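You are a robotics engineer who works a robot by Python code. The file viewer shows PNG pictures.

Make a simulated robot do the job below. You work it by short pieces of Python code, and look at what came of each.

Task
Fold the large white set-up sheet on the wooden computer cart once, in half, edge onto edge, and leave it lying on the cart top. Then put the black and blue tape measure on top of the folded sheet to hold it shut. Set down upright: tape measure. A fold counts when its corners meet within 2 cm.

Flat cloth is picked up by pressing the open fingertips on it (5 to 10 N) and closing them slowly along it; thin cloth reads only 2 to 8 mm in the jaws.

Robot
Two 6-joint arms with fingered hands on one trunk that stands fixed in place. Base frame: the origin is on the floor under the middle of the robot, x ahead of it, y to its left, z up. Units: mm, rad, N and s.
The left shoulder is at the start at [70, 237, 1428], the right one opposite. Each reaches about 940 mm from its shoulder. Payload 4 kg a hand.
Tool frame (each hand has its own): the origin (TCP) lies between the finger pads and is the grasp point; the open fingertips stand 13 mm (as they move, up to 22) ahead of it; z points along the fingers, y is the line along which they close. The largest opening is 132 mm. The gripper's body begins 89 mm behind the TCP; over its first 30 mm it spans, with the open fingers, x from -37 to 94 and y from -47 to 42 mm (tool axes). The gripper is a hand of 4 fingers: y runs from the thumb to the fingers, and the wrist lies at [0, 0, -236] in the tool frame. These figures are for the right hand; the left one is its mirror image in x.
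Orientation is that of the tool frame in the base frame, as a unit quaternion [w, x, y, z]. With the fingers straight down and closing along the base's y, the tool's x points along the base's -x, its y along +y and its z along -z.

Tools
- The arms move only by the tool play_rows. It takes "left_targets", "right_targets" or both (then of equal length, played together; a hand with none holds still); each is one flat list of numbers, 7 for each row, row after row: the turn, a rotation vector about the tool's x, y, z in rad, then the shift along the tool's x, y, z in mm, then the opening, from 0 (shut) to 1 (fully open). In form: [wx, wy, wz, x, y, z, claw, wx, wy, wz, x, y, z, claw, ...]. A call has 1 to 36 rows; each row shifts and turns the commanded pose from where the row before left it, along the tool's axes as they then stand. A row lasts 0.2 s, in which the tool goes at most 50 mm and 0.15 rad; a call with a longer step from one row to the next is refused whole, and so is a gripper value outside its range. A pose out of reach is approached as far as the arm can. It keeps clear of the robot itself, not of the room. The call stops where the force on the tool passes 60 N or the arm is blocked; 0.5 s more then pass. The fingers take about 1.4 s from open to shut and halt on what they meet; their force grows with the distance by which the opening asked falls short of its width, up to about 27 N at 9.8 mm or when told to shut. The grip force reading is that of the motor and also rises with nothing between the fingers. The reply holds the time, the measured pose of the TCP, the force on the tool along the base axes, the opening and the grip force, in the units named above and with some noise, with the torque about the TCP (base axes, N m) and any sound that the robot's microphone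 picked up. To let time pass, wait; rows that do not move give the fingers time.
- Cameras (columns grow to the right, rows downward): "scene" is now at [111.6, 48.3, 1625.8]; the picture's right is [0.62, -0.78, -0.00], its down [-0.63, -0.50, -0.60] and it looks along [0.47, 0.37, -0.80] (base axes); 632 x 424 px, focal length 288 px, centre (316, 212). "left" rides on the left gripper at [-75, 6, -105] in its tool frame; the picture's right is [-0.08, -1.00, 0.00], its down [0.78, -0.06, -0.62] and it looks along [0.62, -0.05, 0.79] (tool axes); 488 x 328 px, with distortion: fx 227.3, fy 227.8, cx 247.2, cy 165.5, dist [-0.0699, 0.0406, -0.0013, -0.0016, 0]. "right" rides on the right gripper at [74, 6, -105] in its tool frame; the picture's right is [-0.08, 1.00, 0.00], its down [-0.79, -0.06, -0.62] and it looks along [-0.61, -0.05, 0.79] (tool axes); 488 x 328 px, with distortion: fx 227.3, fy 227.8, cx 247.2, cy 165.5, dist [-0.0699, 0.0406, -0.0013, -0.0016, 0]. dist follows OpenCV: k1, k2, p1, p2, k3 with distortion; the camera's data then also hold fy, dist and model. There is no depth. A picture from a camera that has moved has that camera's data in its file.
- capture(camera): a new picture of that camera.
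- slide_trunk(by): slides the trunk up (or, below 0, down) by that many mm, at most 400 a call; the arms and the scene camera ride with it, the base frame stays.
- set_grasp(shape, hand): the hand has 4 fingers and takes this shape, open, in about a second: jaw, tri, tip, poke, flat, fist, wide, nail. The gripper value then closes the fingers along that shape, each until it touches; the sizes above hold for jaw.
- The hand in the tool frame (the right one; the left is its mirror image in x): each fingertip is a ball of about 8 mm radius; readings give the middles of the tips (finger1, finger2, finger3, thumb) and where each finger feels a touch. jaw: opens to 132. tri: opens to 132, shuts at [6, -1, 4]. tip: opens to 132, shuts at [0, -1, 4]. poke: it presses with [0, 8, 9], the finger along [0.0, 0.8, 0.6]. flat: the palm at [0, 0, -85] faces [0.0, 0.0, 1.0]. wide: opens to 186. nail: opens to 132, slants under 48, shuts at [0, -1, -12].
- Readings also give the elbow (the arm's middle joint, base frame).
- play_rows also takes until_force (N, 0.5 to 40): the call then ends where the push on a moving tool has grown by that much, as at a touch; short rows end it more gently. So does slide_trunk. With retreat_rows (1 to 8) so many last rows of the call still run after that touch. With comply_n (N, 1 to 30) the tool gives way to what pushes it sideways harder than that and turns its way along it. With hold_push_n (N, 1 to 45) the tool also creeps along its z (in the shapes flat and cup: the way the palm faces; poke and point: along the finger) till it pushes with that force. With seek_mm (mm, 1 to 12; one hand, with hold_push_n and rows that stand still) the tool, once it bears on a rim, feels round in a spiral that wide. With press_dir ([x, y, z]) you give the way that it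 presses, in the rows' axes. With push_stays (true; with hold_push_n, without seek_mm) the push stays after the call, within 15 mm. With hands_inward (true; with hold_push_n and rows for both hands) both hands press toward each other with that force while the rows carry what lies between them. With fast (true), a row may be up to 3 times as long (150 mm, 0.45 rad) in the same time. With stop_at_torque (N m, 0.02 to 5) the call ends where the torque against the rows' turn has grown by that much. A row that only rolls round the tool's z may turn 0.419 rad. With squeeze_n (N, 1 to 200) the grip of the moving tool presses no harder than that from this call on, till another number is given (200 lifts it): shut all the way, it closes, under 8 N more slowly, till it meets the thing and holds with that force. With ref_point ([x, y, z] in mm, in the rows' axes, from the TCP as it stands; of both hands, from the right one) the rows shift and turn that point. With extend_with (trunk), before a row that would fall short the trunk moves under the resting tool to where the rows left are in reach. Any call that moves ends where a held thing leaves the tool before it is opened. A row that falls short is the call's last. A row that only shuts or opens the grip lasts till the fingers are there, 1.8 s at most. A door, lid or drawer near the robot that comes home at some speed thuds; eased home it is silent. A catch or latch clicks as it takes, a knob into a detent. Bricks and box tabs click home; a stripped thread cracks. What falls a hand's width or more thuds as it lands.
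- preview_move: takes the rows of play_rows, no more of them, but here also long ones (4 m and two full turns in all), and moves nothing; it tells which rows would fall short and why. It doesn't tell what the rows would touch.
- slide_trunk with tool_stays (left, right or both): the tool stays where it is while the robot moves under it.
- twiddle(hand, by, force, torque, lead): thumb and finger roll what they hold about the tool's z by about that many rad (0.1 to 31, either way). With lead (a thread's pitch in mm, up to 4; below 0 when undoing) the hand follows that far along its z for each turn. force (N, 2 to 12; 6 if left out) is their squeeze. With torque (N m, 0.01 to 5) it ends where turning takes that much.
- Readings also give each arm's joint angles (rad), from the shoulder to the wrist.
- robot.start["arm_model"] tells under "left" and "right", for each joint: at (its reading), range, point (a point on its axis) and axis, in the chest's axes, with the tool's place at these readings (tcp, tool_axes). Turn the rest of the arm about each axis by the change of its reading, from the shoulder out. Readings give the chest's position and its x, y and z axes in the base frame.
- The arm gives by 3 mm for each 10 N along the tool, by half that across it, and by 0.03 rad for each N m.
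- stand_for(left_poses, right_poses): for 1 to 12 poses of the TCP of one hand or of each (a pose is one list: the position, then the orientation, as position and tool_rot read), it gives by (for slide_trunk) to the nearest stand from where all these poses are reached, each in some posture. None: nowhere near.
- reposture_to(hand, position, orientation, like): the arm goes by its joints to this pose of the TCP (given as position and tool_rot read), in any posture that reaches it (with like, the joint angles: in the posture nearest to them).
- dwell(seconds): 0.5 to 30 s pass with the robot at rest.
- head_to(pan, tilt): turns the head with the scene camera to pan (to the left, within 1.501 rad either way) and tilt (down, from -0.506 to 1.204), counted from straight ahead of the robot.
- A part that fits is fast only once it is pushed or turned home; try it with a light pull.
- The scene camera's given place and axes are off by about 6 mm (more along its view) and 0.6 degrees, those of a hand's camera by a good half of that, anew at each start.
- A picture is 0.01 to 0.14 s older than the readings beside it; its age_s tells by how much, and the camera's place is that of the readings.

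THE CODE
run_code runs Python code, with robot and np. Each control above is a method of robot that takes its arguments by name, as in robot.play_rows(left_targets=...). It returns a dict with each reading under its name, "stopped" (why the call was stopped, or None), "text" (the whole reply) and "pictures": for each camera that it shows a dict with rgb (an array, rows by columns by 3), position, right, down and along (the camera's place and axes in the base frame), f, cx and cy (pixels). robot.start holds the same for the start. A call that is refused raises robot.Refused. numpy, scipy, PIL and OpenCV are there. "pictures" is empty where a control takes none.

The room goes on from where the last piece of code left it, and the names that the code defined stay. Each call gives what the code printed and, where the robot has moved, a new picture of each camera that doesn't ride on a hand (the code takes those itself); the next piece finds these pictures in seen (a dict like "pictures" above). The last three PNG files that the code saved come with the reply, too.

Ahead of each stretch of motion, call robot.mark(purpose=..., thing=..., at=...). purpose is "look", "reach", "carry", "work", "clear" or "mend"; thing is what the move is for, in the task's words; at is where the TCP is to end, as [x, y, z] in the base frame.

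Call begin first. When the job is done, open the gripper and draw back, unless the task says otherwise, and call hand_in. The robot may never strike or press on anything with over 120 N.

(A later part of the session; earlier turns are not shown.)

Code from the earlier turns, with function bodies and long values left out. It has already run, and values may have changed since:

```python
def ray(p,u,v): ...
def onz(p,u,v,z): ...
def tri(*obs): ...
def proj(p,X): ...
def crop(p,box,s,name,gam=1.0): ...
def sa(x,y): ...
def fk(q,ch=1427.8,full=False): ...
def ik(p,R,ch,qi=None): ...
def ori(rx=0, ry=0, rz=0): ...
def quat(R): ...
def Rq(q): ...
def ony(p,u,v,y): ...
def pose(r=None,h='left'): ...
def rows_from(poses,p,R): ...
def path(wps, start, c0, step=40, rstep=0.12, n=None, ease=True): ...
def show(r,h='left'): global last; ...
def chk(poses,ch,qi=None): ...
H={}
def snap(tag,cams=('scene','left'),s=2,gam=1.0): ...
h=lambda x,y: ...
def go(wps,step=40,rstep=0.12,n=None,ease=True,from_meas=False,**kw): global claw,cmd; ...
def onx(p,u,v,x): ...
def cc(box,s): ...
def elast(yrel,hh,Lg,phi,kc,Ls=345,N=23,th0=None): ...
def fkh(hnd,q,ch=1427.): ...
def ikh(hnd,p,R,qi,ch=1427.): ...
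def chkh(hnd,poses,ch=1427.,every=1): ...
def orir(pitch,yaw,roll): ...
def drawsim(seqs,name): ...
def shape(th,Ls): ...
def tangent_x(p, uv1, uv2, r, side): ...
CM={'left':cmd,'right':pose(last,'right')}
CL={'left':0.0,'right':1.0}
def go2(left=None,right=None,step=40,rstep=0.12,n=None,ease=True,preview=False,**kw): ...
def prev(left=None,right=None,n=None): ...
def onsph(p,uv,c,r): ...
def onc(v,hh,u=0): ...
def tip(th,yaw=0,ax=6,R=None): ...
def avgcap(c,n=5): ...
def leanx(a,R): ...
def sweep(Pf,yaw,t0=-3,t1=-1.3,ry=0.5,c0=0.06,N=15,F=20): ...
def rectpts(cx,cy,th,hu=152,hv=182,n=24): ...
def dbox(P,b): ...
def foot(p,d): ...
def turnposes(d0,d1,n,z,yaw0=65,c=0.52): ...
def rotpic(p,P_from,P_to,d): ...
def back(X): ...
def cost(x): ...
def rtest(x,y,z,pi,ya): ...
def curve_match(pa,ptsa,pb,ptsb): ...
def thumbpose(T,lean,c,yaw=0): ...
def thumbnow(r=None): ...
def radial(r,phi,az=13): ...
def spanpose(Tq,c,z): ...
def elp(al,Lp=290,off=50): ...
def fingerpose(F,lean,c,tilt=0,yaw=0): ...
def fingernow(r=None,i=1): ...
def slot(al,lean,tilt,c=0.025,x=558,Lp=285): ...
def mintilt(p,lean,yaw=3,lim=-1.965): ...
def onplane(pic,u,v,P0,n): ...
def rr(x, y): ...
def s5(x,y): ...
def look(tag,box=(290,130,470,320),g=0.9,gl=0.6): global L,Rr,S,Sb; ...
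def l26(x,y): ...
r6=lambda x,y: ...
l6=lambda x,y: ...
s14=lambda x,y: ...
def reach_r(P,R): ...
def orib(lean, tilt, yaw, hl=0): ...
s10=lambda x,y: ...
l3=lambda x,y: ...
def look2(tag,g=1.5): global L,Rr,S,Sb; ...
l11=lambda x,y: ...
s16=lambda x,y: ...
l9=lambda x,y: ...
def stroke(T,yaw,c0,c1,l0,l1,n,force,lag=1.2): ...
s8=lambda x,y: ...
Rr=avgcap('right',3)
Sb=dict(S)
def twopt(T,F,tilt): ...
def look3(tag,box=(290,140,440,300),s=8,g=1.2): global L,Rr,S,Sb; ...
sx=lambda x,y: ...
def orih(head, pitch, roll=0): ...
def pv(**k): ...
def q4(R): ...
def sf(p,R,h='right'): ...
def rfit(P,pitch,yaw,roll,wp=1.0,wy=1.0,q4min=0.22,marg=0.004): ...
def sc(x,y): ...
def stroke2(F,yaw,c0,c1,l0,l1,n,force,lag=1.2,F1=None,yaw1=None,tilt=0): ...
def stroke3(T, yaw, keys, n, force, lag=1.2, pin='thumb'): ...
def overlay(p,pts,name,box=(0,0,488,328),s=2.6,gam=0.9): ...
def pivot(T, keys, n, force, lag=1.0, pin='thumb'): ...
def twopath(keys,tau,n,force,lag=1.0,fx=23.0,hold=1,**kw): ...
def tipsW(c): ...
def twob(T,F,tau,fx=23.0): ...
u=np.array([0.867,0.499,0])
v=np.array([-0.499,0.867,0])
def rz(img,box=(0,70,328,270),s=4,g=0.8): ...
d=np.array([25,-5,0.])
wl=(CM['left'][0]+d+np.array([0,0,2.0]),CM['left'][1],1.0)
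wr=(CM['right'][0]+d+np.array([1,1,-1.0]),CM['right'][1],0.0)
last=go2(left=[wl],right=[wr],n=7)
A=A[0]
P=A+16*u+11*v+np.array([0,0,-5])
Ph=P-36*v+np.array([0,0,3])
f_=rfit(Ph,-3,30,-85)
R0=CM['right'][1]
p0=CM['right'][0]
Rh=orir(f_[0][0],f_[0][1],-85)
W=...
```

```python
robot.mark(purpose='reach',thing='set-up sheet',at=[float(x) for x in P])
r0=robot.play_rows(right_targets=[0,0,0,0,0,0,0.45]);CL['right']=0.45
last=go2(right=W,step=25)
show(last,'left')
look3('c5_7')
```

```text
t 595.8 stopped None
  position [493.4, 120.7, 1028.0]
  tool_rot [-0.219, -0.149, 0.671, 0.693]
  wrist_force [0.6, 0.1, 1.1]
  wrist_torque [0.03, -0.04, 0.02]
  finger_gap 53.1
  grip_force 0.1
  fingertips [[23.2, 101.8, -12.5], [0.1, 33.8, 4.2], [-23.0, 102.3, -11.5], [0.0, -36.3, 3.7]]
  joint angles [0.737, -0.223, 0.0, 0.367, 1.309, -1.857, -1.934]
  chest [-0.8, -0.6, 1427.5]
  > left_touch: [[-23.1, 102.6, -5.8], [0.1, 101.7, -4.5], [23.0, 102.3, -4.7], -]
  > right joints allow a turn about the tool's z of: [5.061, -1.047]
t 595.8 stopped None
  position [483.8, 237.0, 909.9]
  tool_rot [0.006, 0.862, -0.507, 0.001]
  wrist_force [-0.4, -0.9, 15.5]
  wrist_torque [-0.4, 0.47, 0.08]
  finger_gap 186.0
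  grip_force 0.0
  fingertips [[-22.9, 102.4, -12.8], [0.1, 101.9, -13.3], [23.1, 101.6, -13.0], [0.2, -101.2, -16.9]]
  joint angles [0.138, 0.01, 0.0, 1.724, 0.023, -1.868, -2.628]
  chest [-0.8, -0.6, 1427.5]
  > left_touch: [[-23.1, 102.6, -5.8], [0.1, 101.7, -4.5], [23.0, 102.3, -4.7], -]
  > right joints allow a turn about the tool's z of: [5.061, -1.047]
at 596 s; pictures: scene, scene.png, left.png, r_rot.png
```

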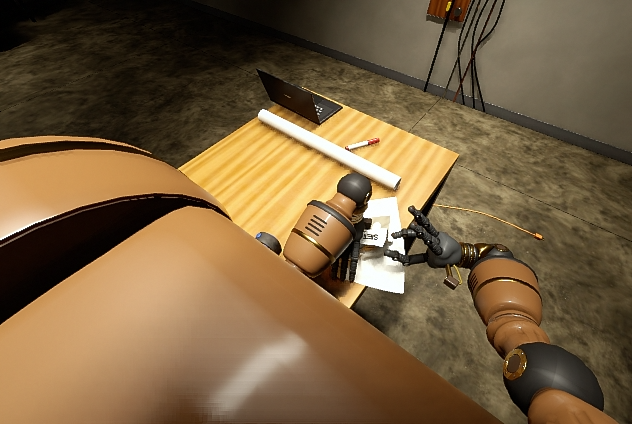

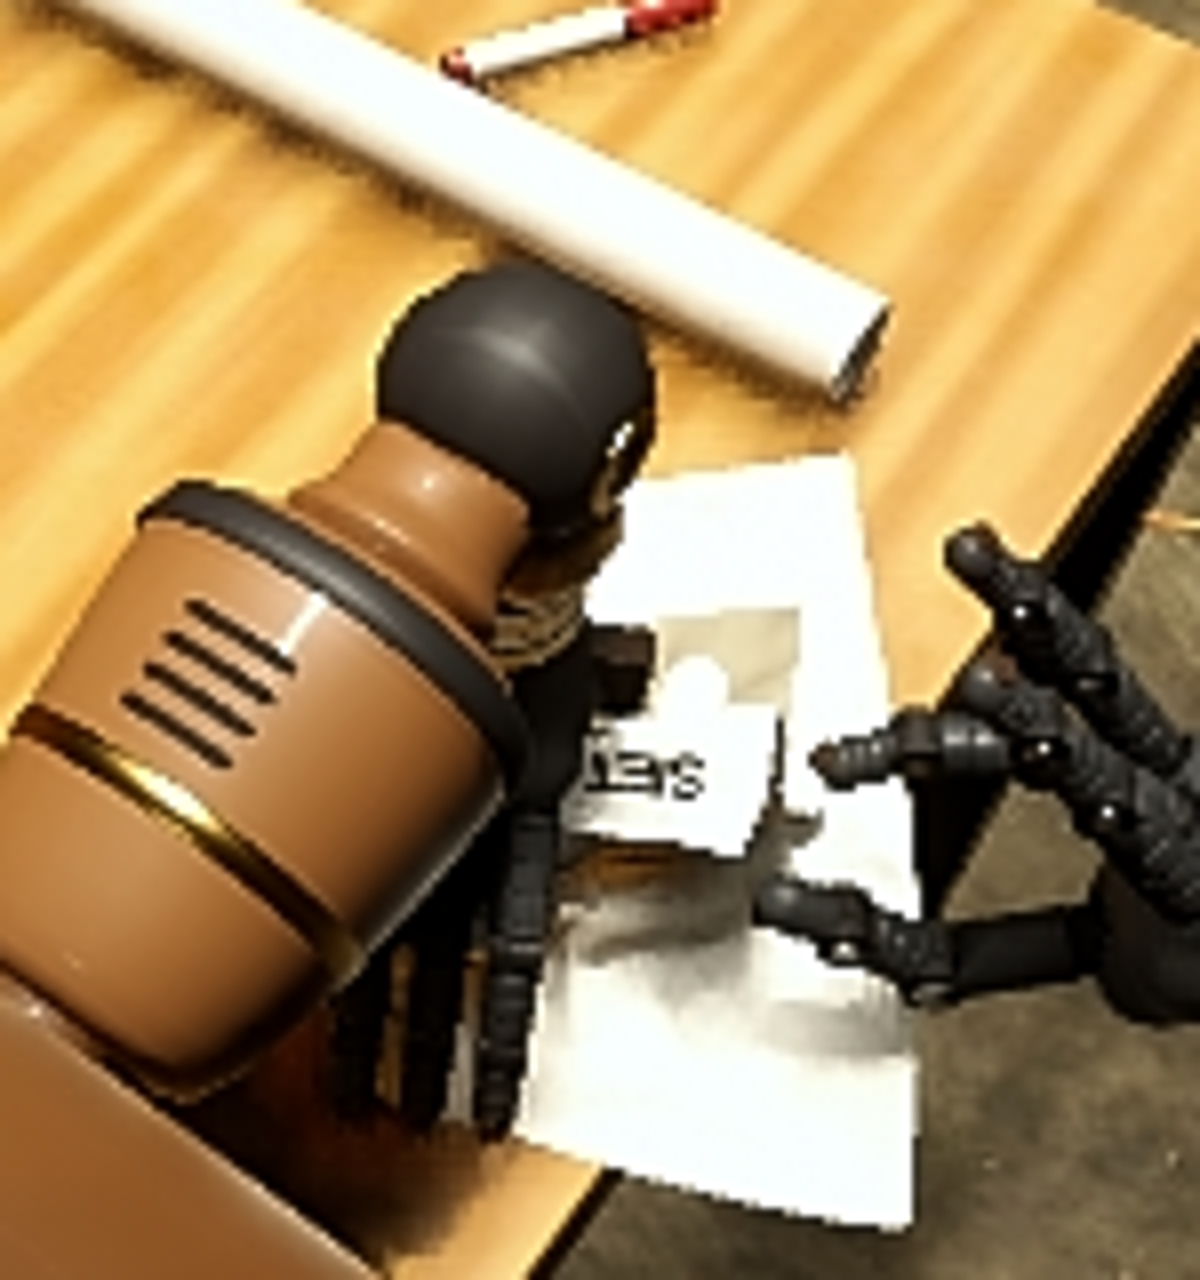

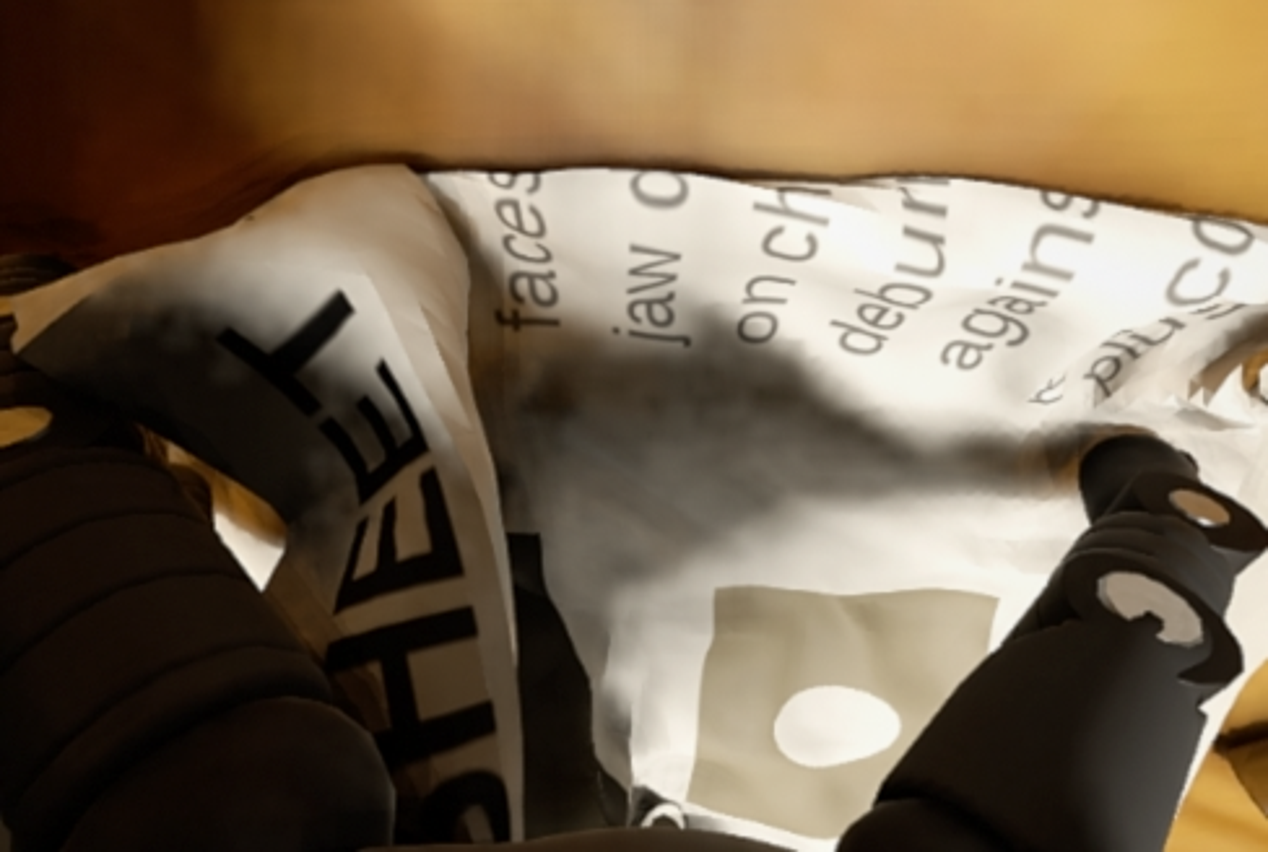

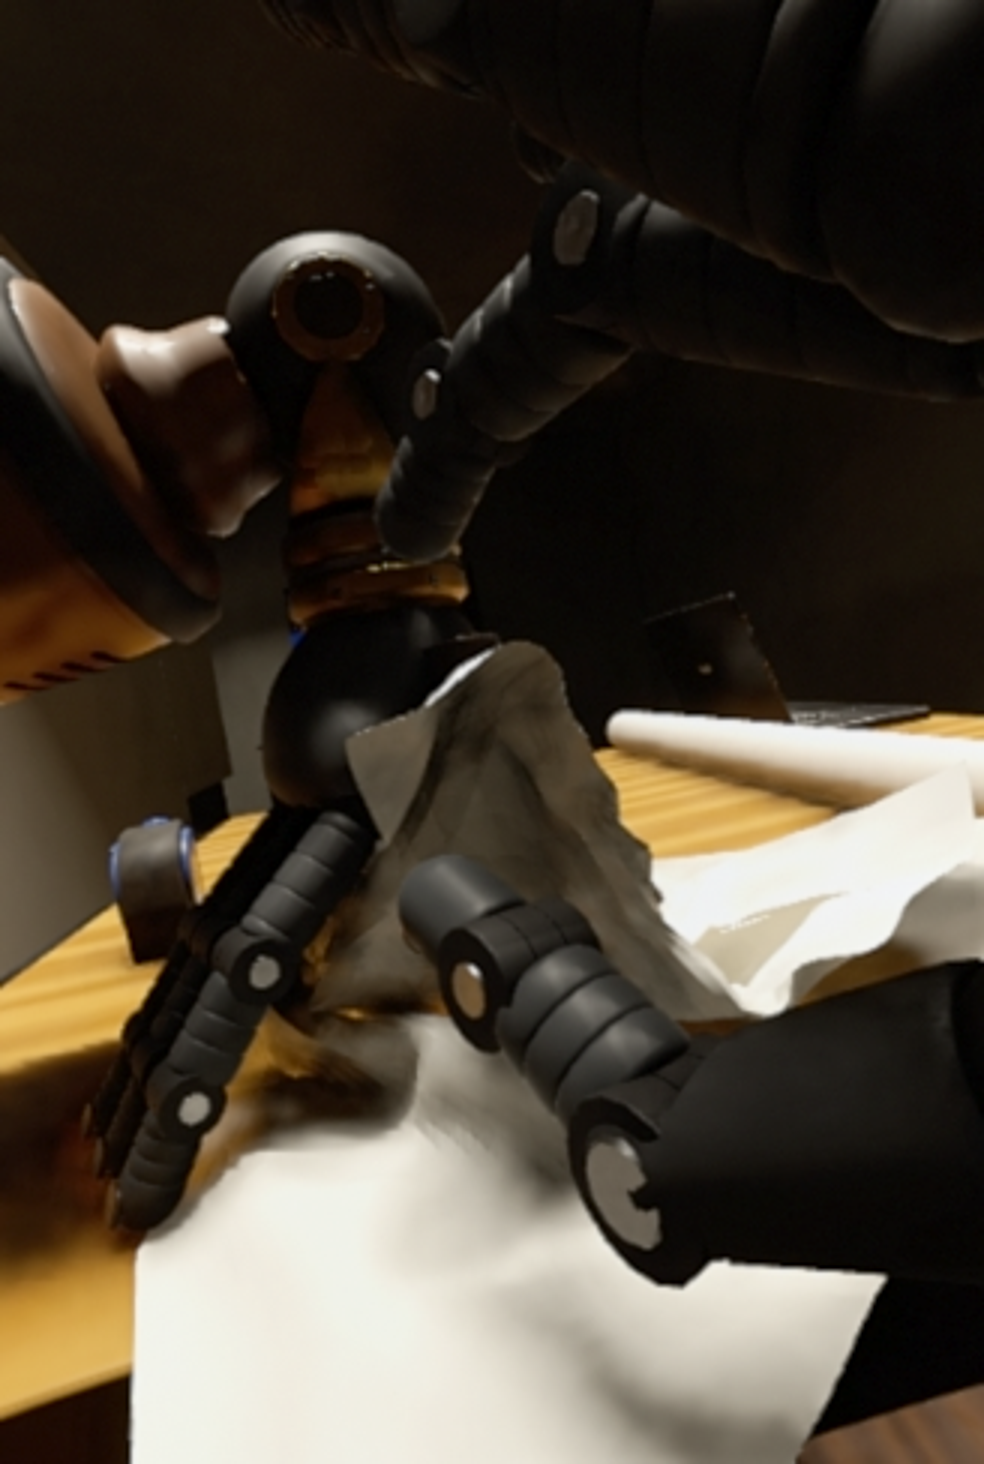

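```python
A=tri((Sb,*sc(742,857)),(Rr,*rr(346,738)));print(A);A=A[0]
print(tri((H['c5_6r'],*rr(411,291)),(Rr,*rr(346,738))))
print('edge top',tri((Sb,*sc(778,706)),(Rr,*rr(535,644))))
print('Bnear',onz(Sb,*sc(912,1228),915))
for p in [(420,710),(500,645)]:
    print(p,[tri((Sb,*sc(*q)),(Rr,*rr(*p))) for q in [(758,820),(768,780),(776,740)]])
P=A+17*u+10*v+np.array([0,0,-1]);print(P,rfit(P,-3,30,-80))
print([ (np.round(3*np.array([q[1]+.5,488-q[0]-.5]))) for q in proj(Rr,[P,A,CM['right'][0]])])
rz(Rr,(60,150,260,350),6,0.6).save('a.png')
```

```text
(array([ 471.67,  135.93, 1026.14]), [np.float64(1.2209959961502679), np.float64(1.220995996150104)])
(array([ 470.04,  129.95, 1026.4 ]), [np.float64(1.3171413901553106), np.float64(1.3171413901552484)])
edge top (array([ 516.9 ,  152.64, 1039.64]), [np.float64(0.5802857025402534), np.float64(0.5802857025401628)])
Bnear [457.35  41.48 915.  ]
(420, 710) [(array([ 486.3 ,  138.61, 1028.37]), [np.float64(0.4283007037960171), np.float64(0.42830070379612345)]), (array([ 491.31,  142.38, 1031.54]), [np.float64(5.48126267395982), np.float64(5.481262673959803)]), (array([ 496.11,  146.6 , 1034.79]), [np.float64(11.250432634746613), np.float64(11.25043263474649)])]
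(500, 645) [(array([ 495.79,  136.91, 1033.58]), [np.float64(11.370739462642945), np.float64(11.370739462642678)]), (array([ 501.38,  141.61, 1036.66]), [np.float64(5.808724895268252), np.float64(5.808724895268299)]), (array([ 506.8 ,  146.76, 1039.82]), [np.float64(0.4162054702039836), np.float64(0.41620547020391585)])]
[ 481.42  153.08 1025.14] (array([-3.9, 30.7]), array([ 0.78, -0.27,  0.  ,  0.24,  1.29, -1.81, -1.91]), np.float64(0.0), array([0., 0., 0., 0.]))
[array([399., 727.]), array([350., 734.]), array([473., 710.])]
at 596 s; pictures: a.png
```

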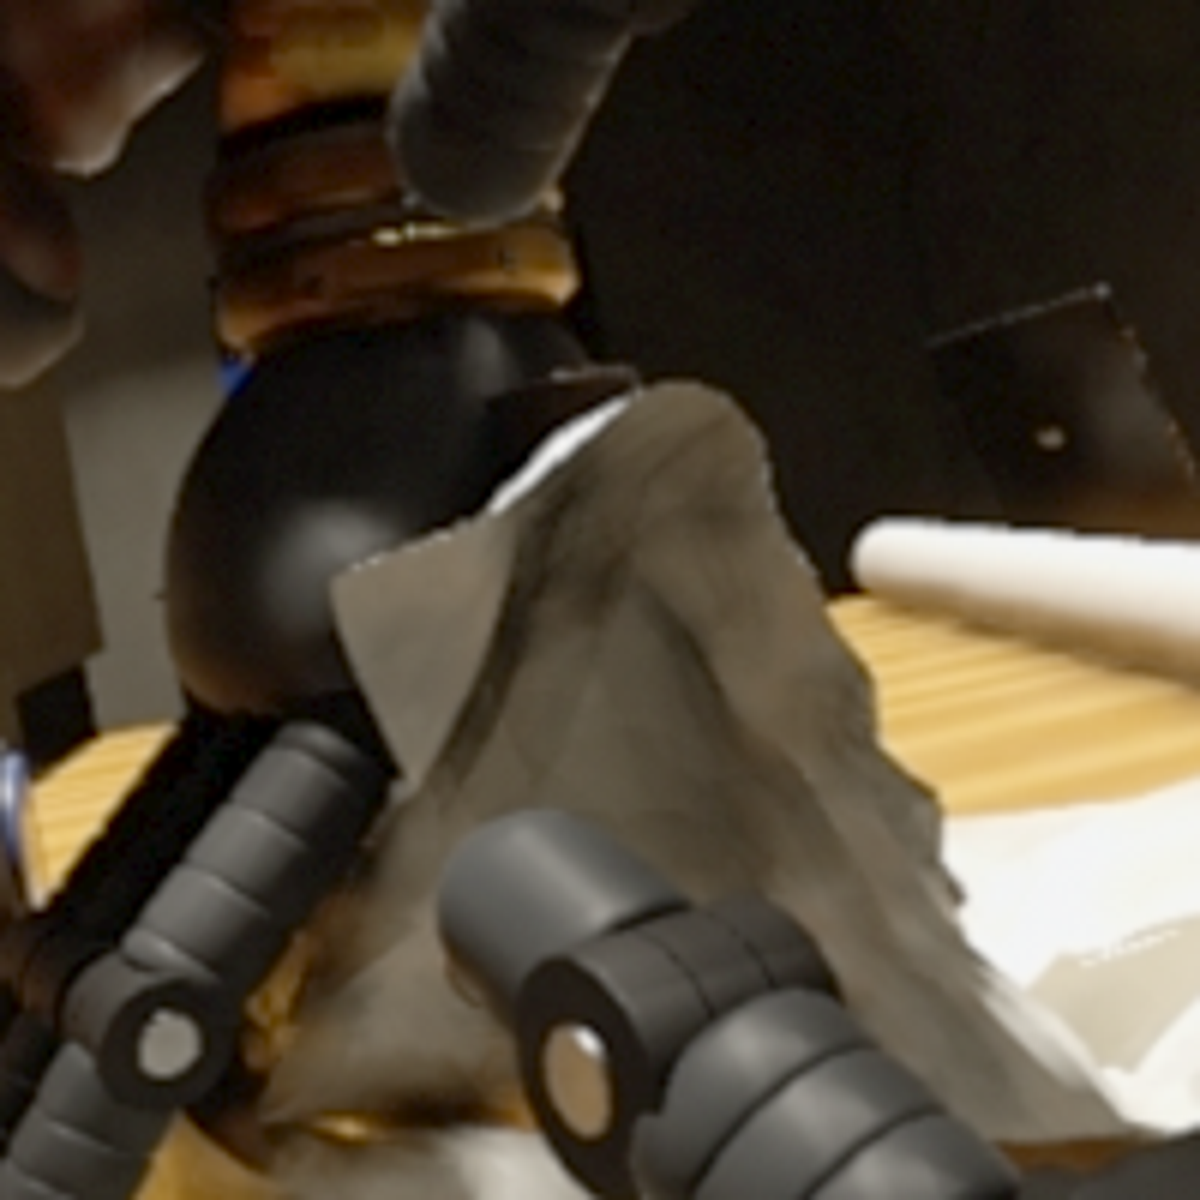

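```python
P=np.array([482.5,152.0,1022.0]);f_=rfit(P,-3,30,-82);print(f_)
Rp=orir(f_[0][0],f_[0][1],-82)
print(pv(right=[(P,Rp,0.36)]))
last=go2(right=[(P,Rp,0.36)],n=6)
last=robot.play_rows(right_targets=[0,0,0,0,0,0,0.0],squeeze_n=14);CL['right']=0.0;show(last,'right')
look3('c5_8')
```

```text
(array([-3.3, 30.5]), array([ 0.79, -0.27,  0.  ,  0.22,  1.29, -1.8 , -1.96]), np.float64(0.0), array([0., 0., 0., 0.]))
OK
t 597.5 stopped None
  position [479.9, 150.6, 1021.6]
  tool_rot [-0.238, -0.134, 0.674, 0.687]
  wrist_force [0.2, -1.2, 0.0]
  wrist_torque [-0.01, 0.03, -0.01]
  finger_gap 48.1
  grip_force 0.1
  fingertips [[23.2, 101.8, -12.5], [-0.1, 32.1, 4.6], [-22.8, 102.1, -10.7], [0.2, -34.3, 4.9]]
  joint angles [0.752, -0.269, 0.0, 0.295, 1.286, -1.808, -1.927]
  chest [-0.8, -0.4, 1427.5]
  > left_touch: [[-23.3, 102.7, -6.4], [-0.3, 102.7, -5.8], -, -]
  > right joints allow a turn about the tool's z of: [5.061, -1.047]
t 600.0 stopped None
  position [480.1, 150.4, 1021.5]
  tool_rot [-0.238, -0.134, 0.674, 0.687]
  wrist_force [0.5, 0.3, 1.3]
  wrist_torque [-0.04, -0.02, -0.01]
  finger_gap 0.0
  grip_force 7.5
  fingertips [[23.2, 101.8, -12.5], [0.5, 6.2, 7.4], [-23.2, 101.1, -11.0], [-0.2, -10.0, 4.7]]
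  joint angles [0.752, -0.267, 0.0, 0.295, 1.286, -1.808, -1.927]
  chest [-0.6, -0.3, 1427.5]
  > left_touch: [[-23.5, 101.3, -5.6], [0.3, 102.2, -5.7], -, -]
  > right joints allow a turn about the tool's z of: [5.061, -1.047]
at 600 s; pictures: scene, scene.png, left.png, r_rot.png
```

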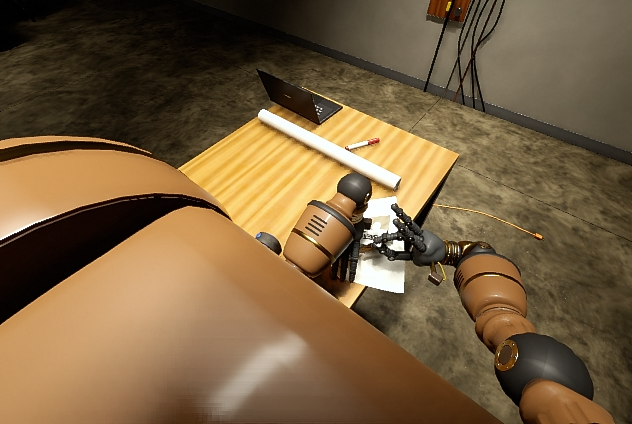

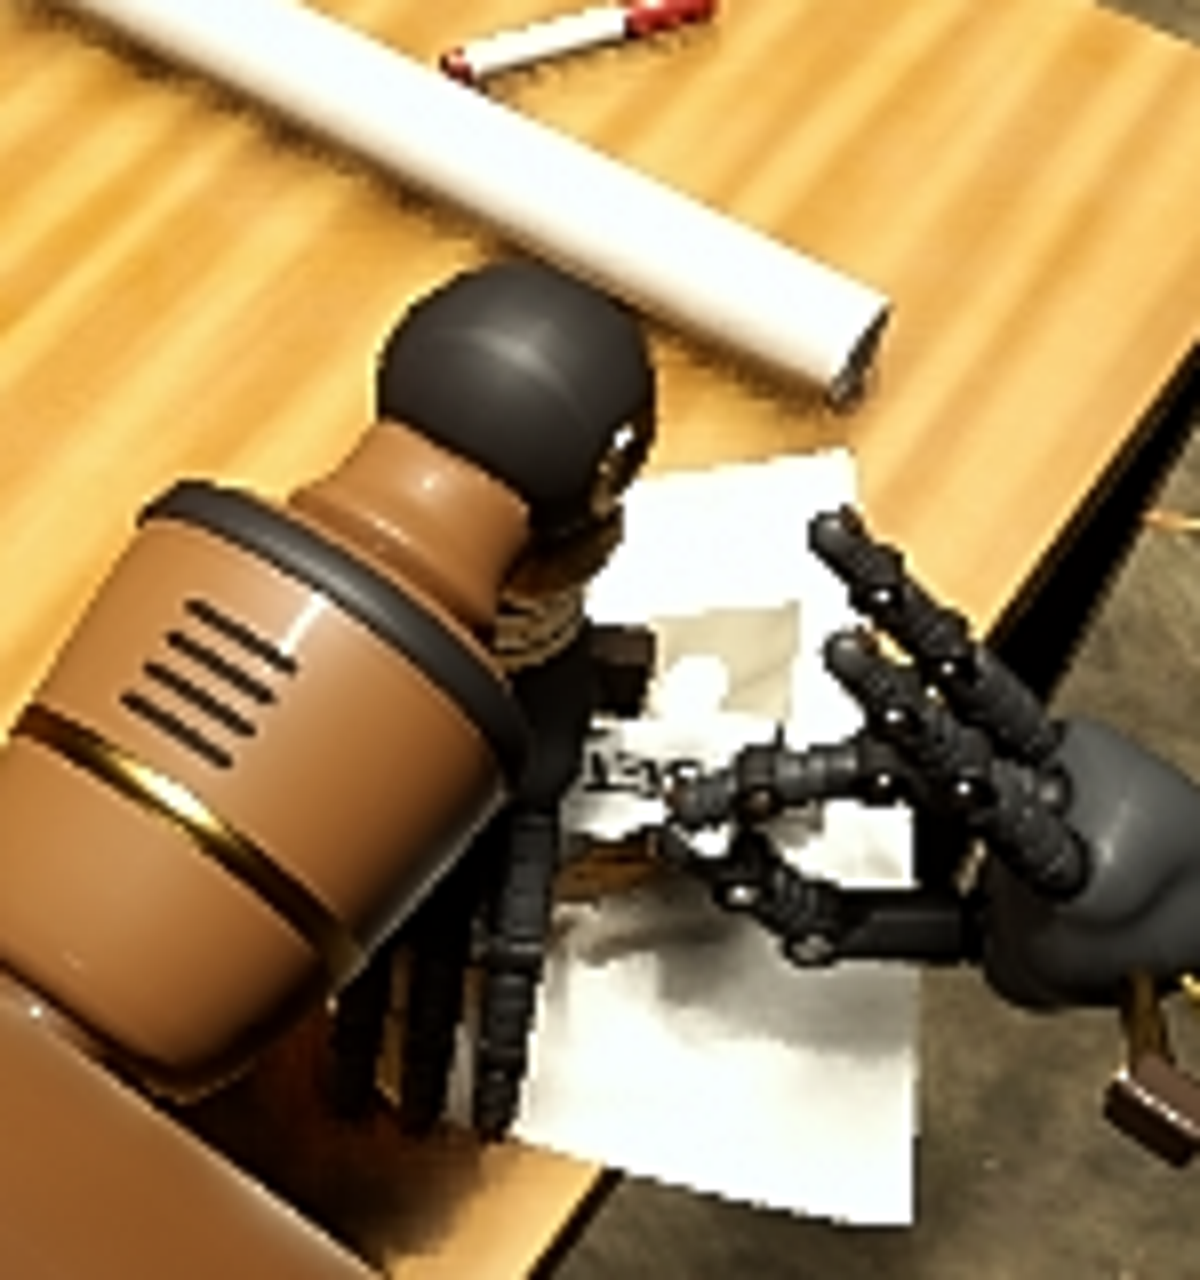

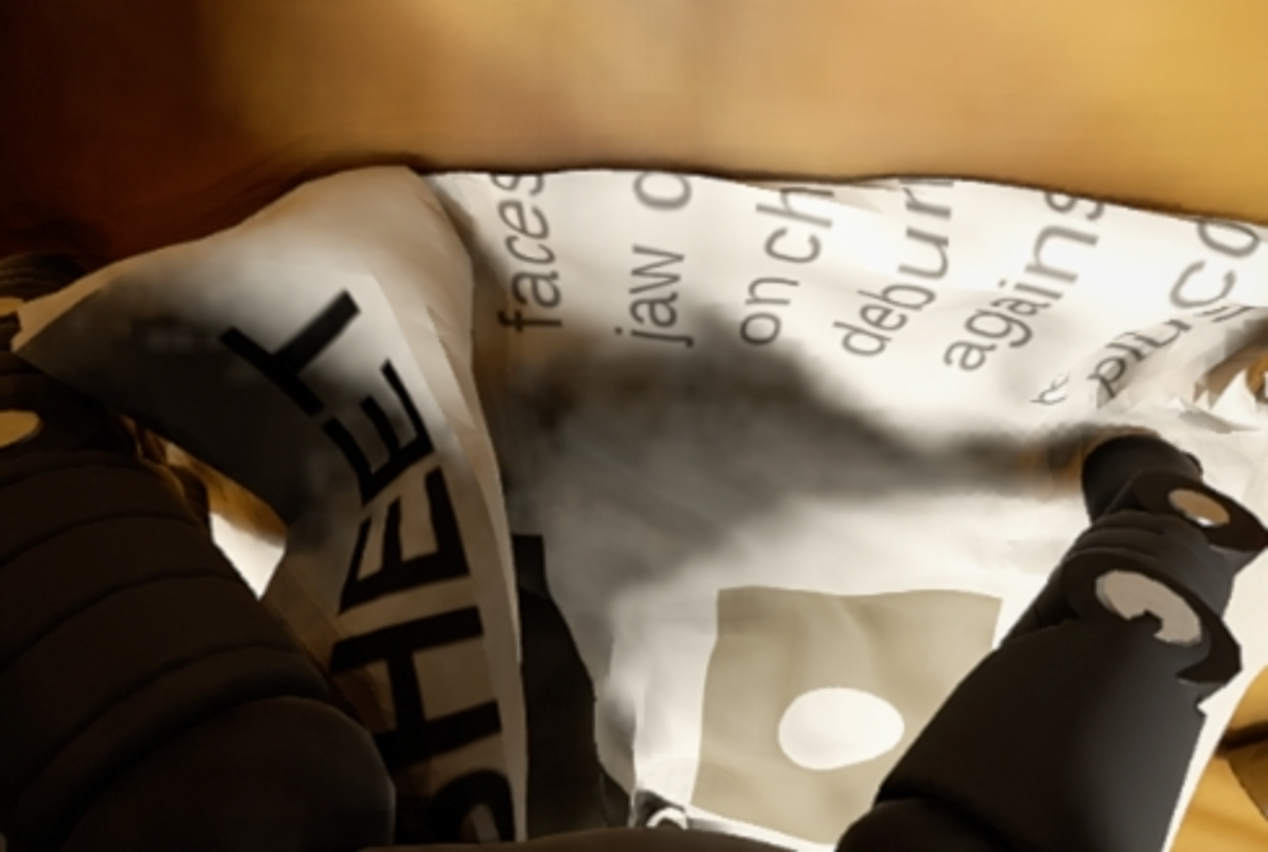

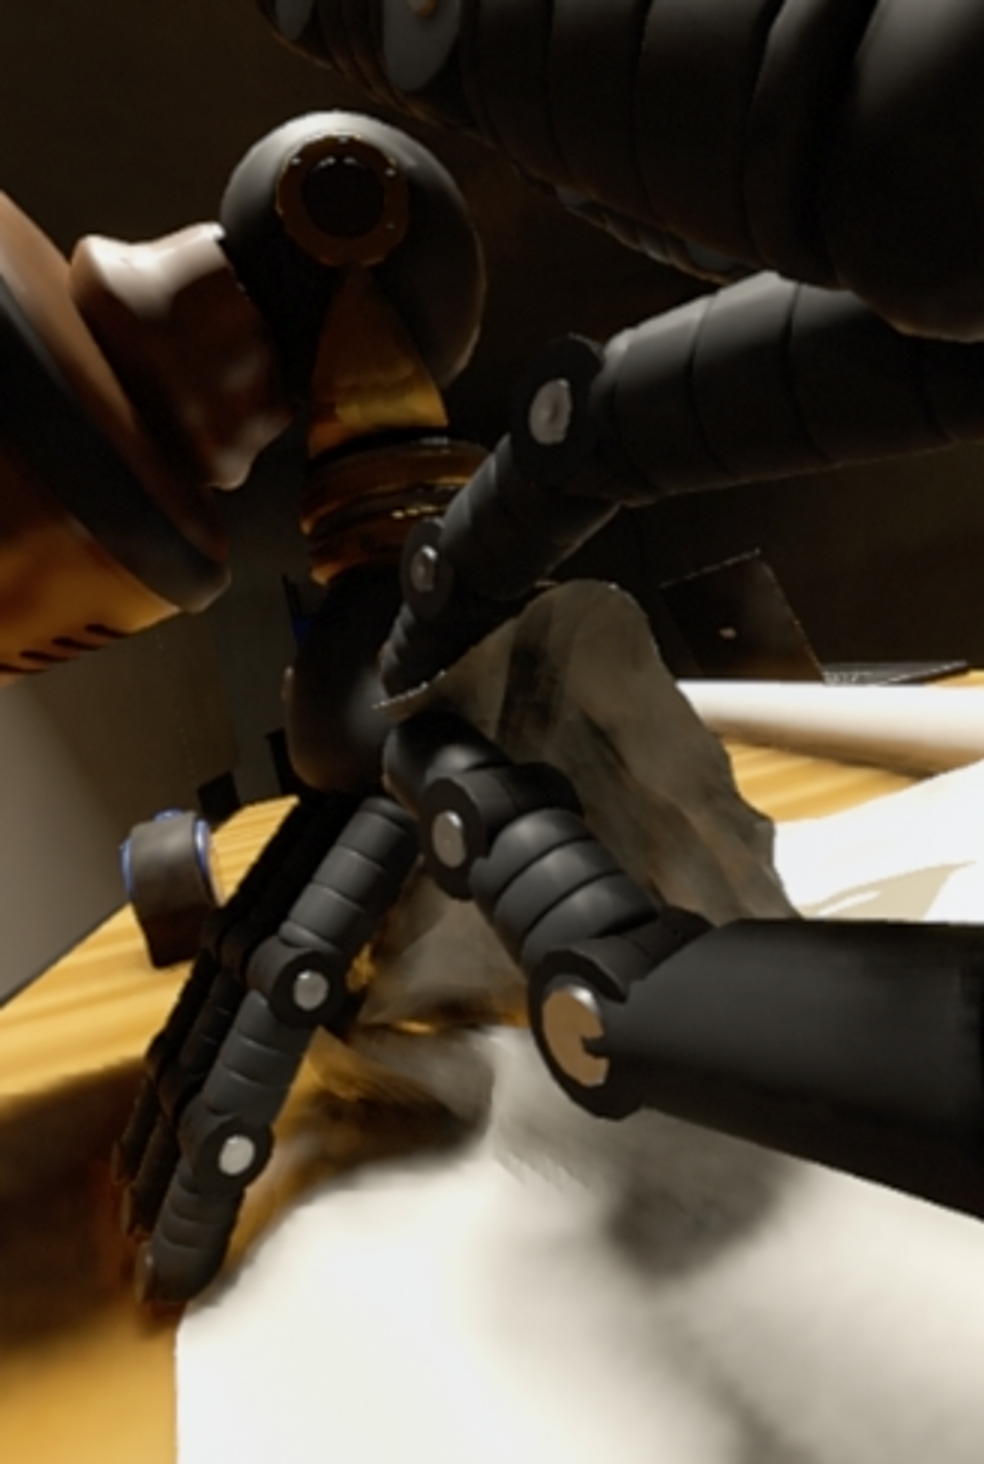

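```python
W=[]
for P_,pit,rl in [((479,112,1005),-2,-84),((467,78,974),0,-87),((455,60,951),2,-90)]:
    f_=rfit(P_,pit,27,rl);print(f_);W.append((np.array(P_,float),orir(f_[0][0],f_[0][1],rl),0.0))
print(pv(right=W))
robot.mark(purpose='work',thing='set-up sheet',at=[455,60,951])
last=go2(right=W,step=10,until_force=5)
show(last,'left')
look3('c5_9')
```

```text
(array([-2., 27.]), array([ 0.57, -0.21,  0.  ,  0.61,  1.31, -1.85, -1.84]), np.float64(0.0), array([0., 0., 0., 0.]))
(array([ 0., 27.]), array([ 0.54, -0.16,  0.  ,  0.61,  1.29, -1.87, -1.95]), np.float64(0.0), array([0., 0., 0., 0.]))
(array([ 2., 27.]), array([ 0.5 , -0.13,  0.  ,  0.63,  1.26, -1.87, -2.04]), np.float64(0.0), array([0., 0., 0., 0.]))
OK
t 601.9 stopped stopped in row 5 (right hand): the force on the tool changed by as much as was asked; the commanded pose now lies on the row's line, as far along as the tool got
  position [480.5, 130.7, 1012.8]
  tool_rot [-0.221, -0.131, 0.681, 0.686]
  wrist_force [-0.4, 0.7, -0.4]
  wrist_torque [0.05, 0.02, -0.04]
  finger_gap 0.0
  grip_force 13.7
  fingertips [[23.2, 80.8, 3.2], [0.1, 5.5, 7.4], [-22.9, 77.5, 3.7], [0.0, -8.8, 5.2]]
  joint angles [0.628, -0.241, 0.0, 0.524, 1.29, -1.838, -1.848]
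  chest [-0.9, -1.2, 1426.8]
  > right joints allow a turn about the tool's z of: [4.712, -1.047]
  > stopped in row 5 (right hand): the force on the tool changed by as much as was asked; the commanded pose now lies on the row's line, as far along as the tool got
t 601.9 stopped stopped in row 5 (right hand): the force on the tool changed by as much as was asked; the commanded pose now lies on the row's line, as far along as the tool got
  position [485.7, 236.2, 910.1]
  tool_rot [0.003, 0.862, -0.506, -0.002]
  wrist_force [-0.6, -0.6, 4.0]
  wrist_torque [-0.08, 0.19, 0.04]
  finger_gap 184.2
  grip_force 0.1
  fingertips [[-22.6, 100.5, -11.4], [0.1, 102.2, -11.8], [23.2, 100.8, -13.1], [-0.4, -100.4, -16.1]]
  joint angles [0.141, 0.003, 0.0, 1.726, 0.009, -1.873, -2.632]
  chest [-0.9, -1.2, 1426.8]
  > right joints allow a turn about the tool's z of: [4.712, -1.047]
  > stopped in row 5 (right hand): the force on the tool changed by as much as was asked; the commanded pose now lies on the row's line, as far along as the tool got
at 602 s; pictures: scene, scene.png, left.png, r_rot.png
```

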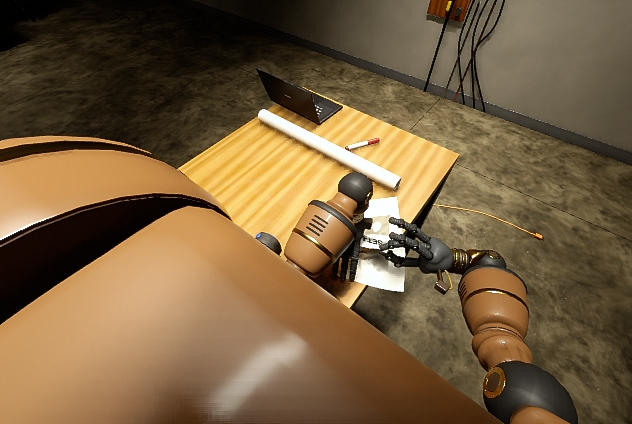

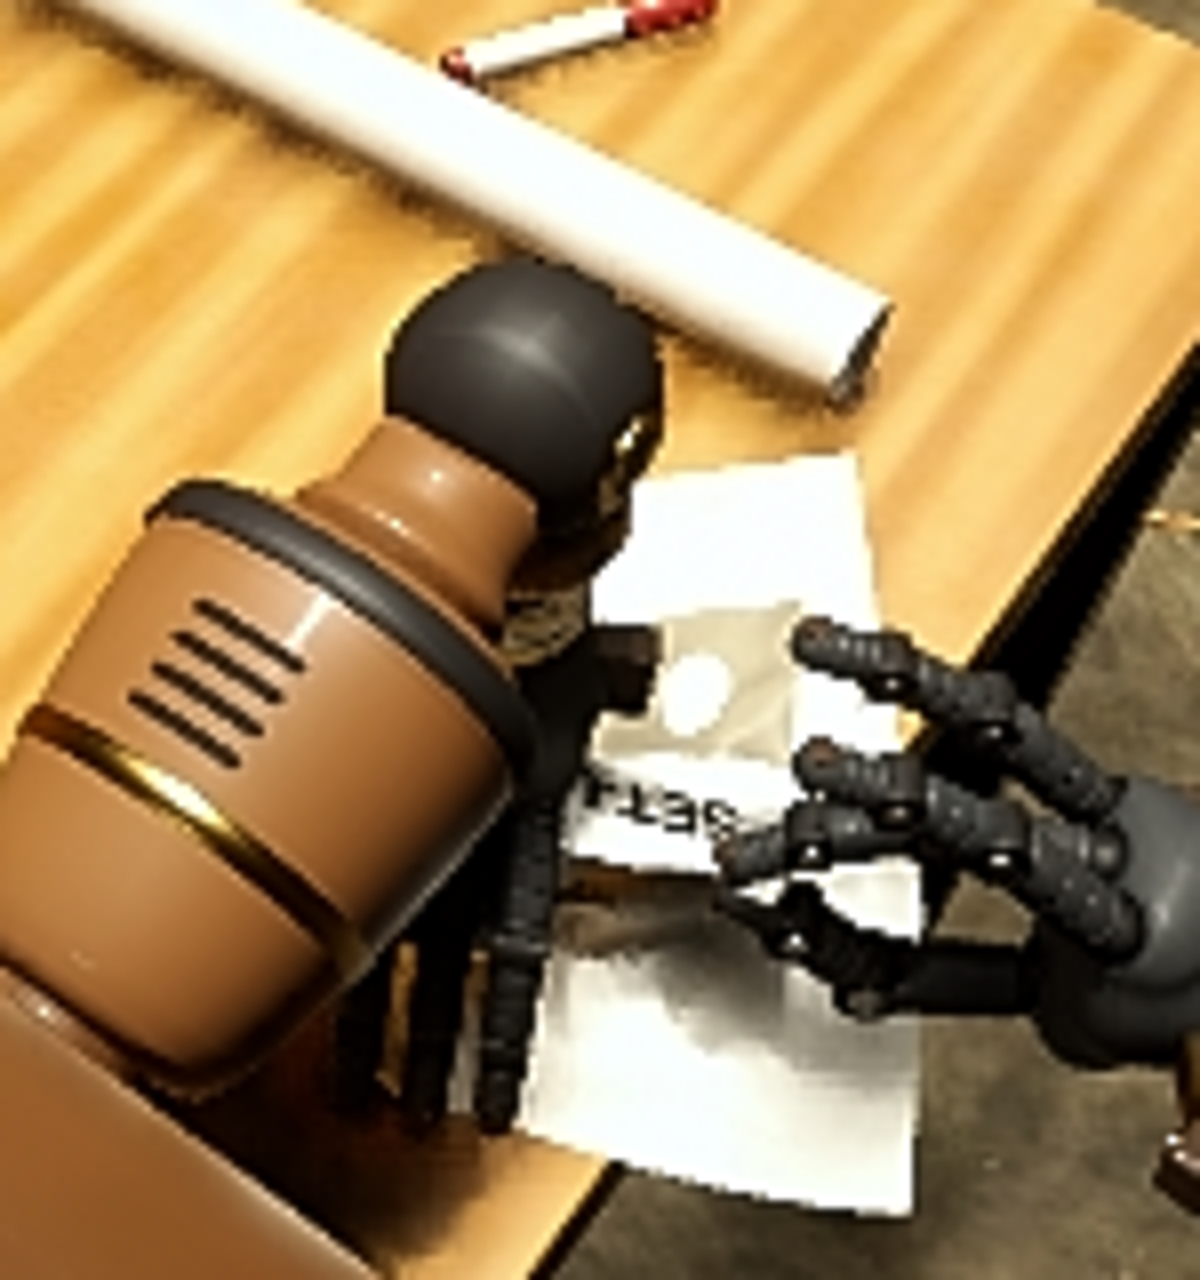

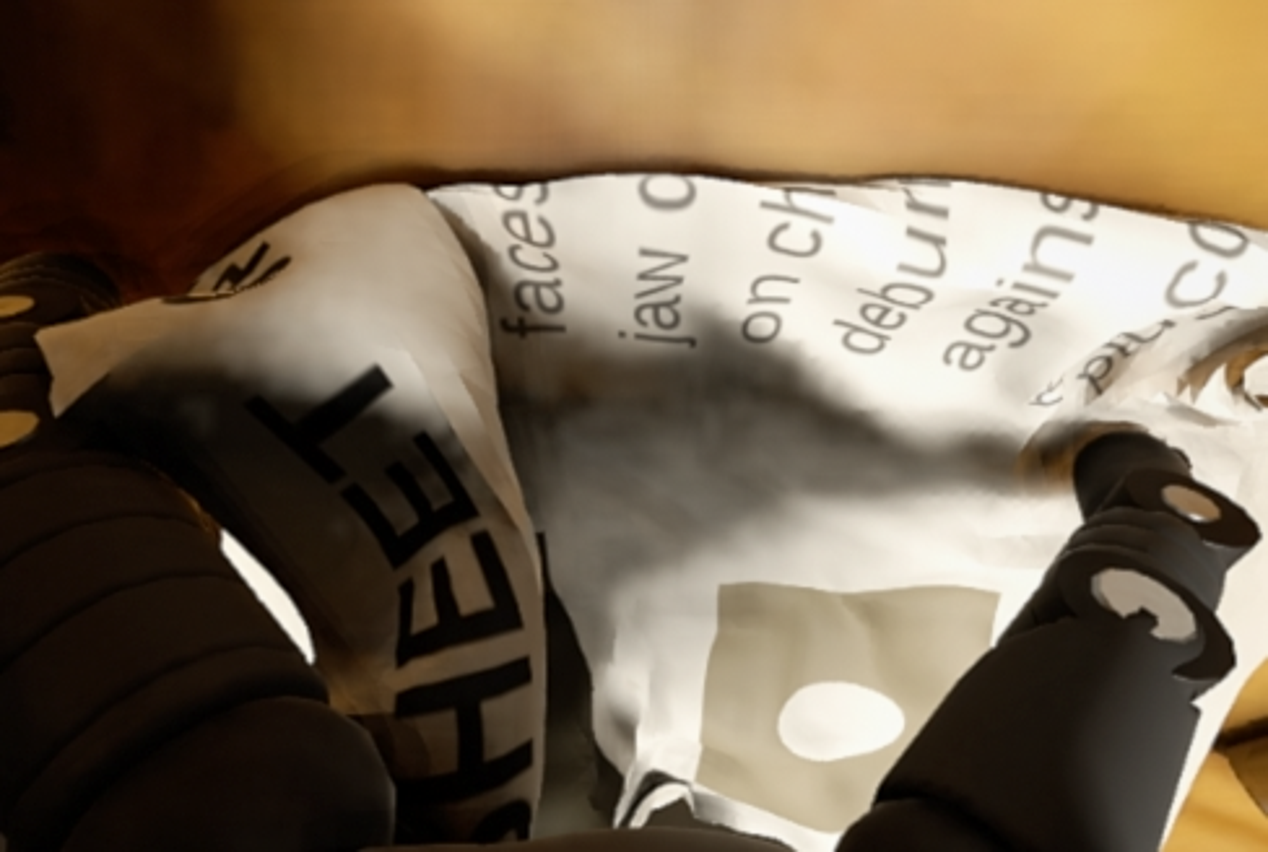

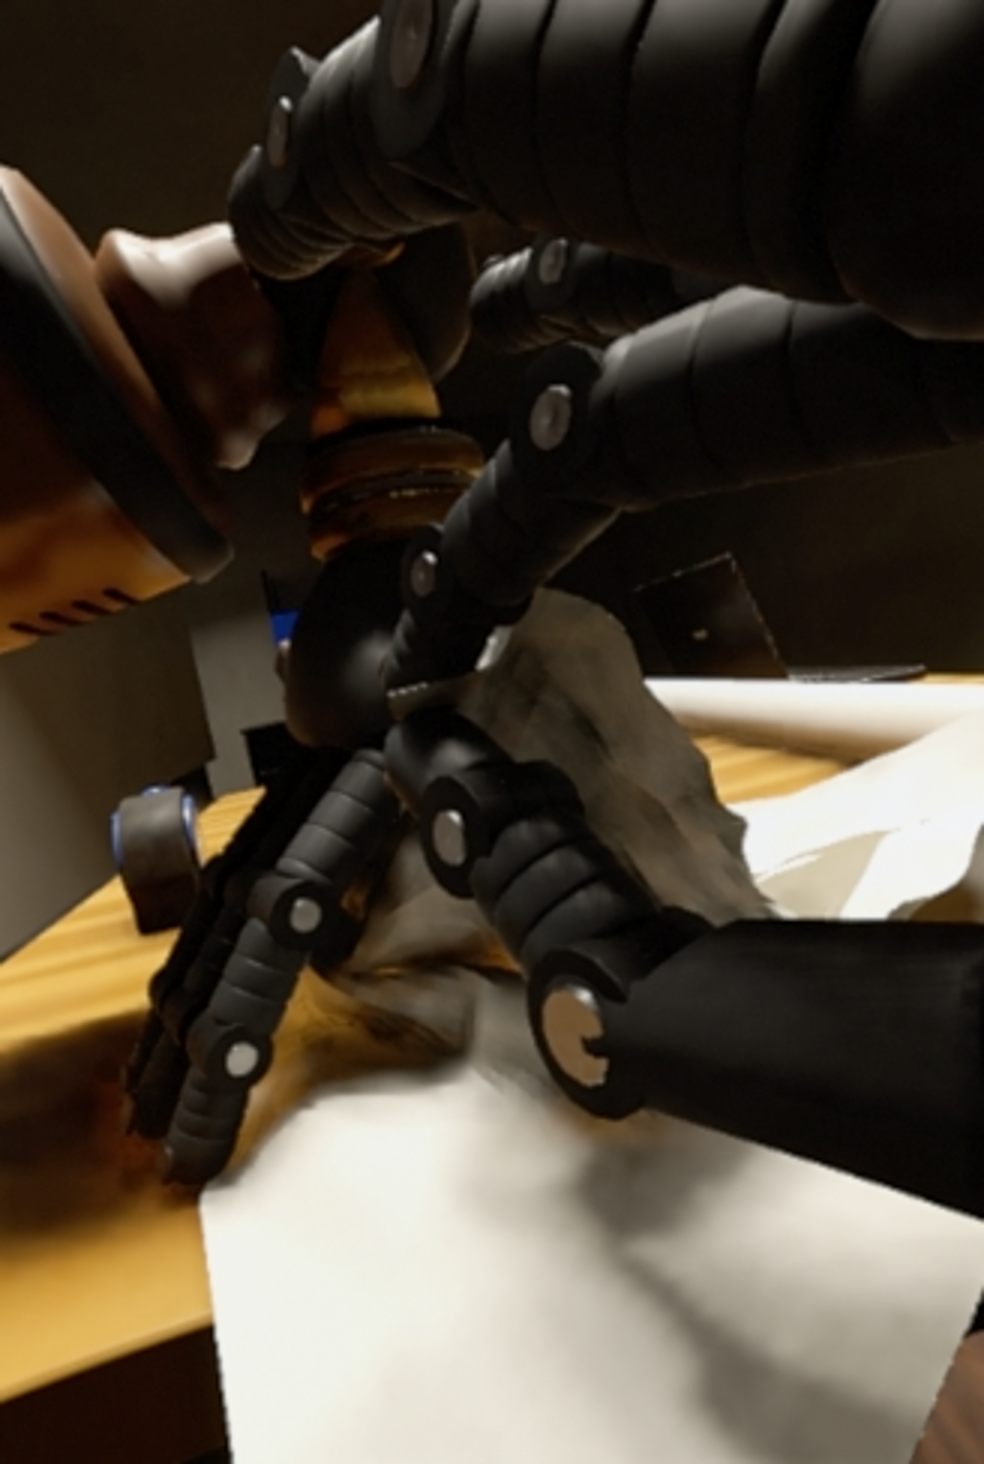

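```python
r0=robot.play_rows(left_targets=[0,0,0,0,0,0,1.0]*3,hold_push_n=14);show(r0,'left');CM['left']=pose(r0,'left');CM['right']=pose(r0,'right')
W=[]
for P_,pit,rl in [((478,123,986),-2,-84),((470,98,960),0,-87),((458,68,949),2,-90)]:
    f_=rfit(P_,pit,27,rl);W.append((np.array(P_,float),orir(f_[0][0],f_[0][1],rl),0.0))
print(pv(right=W))
last=go2(right=W[:2],step=10)
show(last,'left')
look3('c5_10')
```

```text
t 603.3 stopped None
  position [486.0, 237.3, 908.4]
  tool_rot [0.005, 0.862, -0.508, -0.001]
  wrist_force [-1.9, -0.1, 15.0]
  wrist_torque [-0.13, 0.19, 0.0]
  finger_gap 185.7
  grip_force 0.1
  fingertips [[-23.2, 104.0, -14.0], [-0.2, 102.3, -13.5], [23.3, 102.8, -13.5], [0.4, -103.1, -16.8]]
  joint angles [0.143, 0.007, 0.0, 1.717, 0.017, -1.869, -2.632]
  chest [-0.6, -0.9, 1427.1]
  > left_touch: [-, [-0.1, 102.6, -4.6], -, -]
  > left joints allow a turn about the tool's z of: [0.349, -5.585]
OK
t 605.6 stopped None
  position [469.9, 98.2, 960.1]
  tool_rot [-0.183, -0.147, 0.69, 0.685]
  wrist_force [0.7, 2.0, 0.1]
  wrist_torque [0.01, -0.01, 0.0]
  finger_gap 0.0
  grip_force 14.2
  fingertips [[23.0, 77.7, 4.3], [0.1, 5.5, 7.4], [-22.9, 77.5, 3.7], [0.0, -8.8, 5.2]]
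  joint angles [0.696, -0.18, 0.0, 0.262, 1.258, -1.789, -2.129]
  chest [-0.5, -0.7, 1426.8]
  > left_touch: [-, [0.2, 102.3, -5.1], [22.9, 101.9, -6.7], -]
  > right joints allow a turn about the tool's z of: [5.236, -0.873]
t 605.6 stopped None
  position [486.1, 237.3, 908.3]
  tool_rot [0.005, 0.862, -0.508, 0.0]
  wrist_force [-0.3, -0.3, 13.4]
  wrist_torque [-0.18, 0.18, 0.01]
  finger_gap 185.8
  grip_force 0.1
  fingertips [[-22.5, 106.0, -14.4], [-0.2, 102.3, -13.5], [23.3, 102.8, -13.5], [0.4, -103.1, -16.8]]
  joint angles [0.141, 0.007, 0.0, 1.721, 0.017, -1.866, -2.63]
  chest [-0.5, -0.7, 1426.8]
  > left_touch: [-, [0.2, 102.3, -5.1], [22.9, 101.9, -6.7], -]
  > right joints allow a turn about the tool's z of: [5.236, -0.873]
at 606 s; pictures: scene, scene.png, left.png, r_rot.png
```

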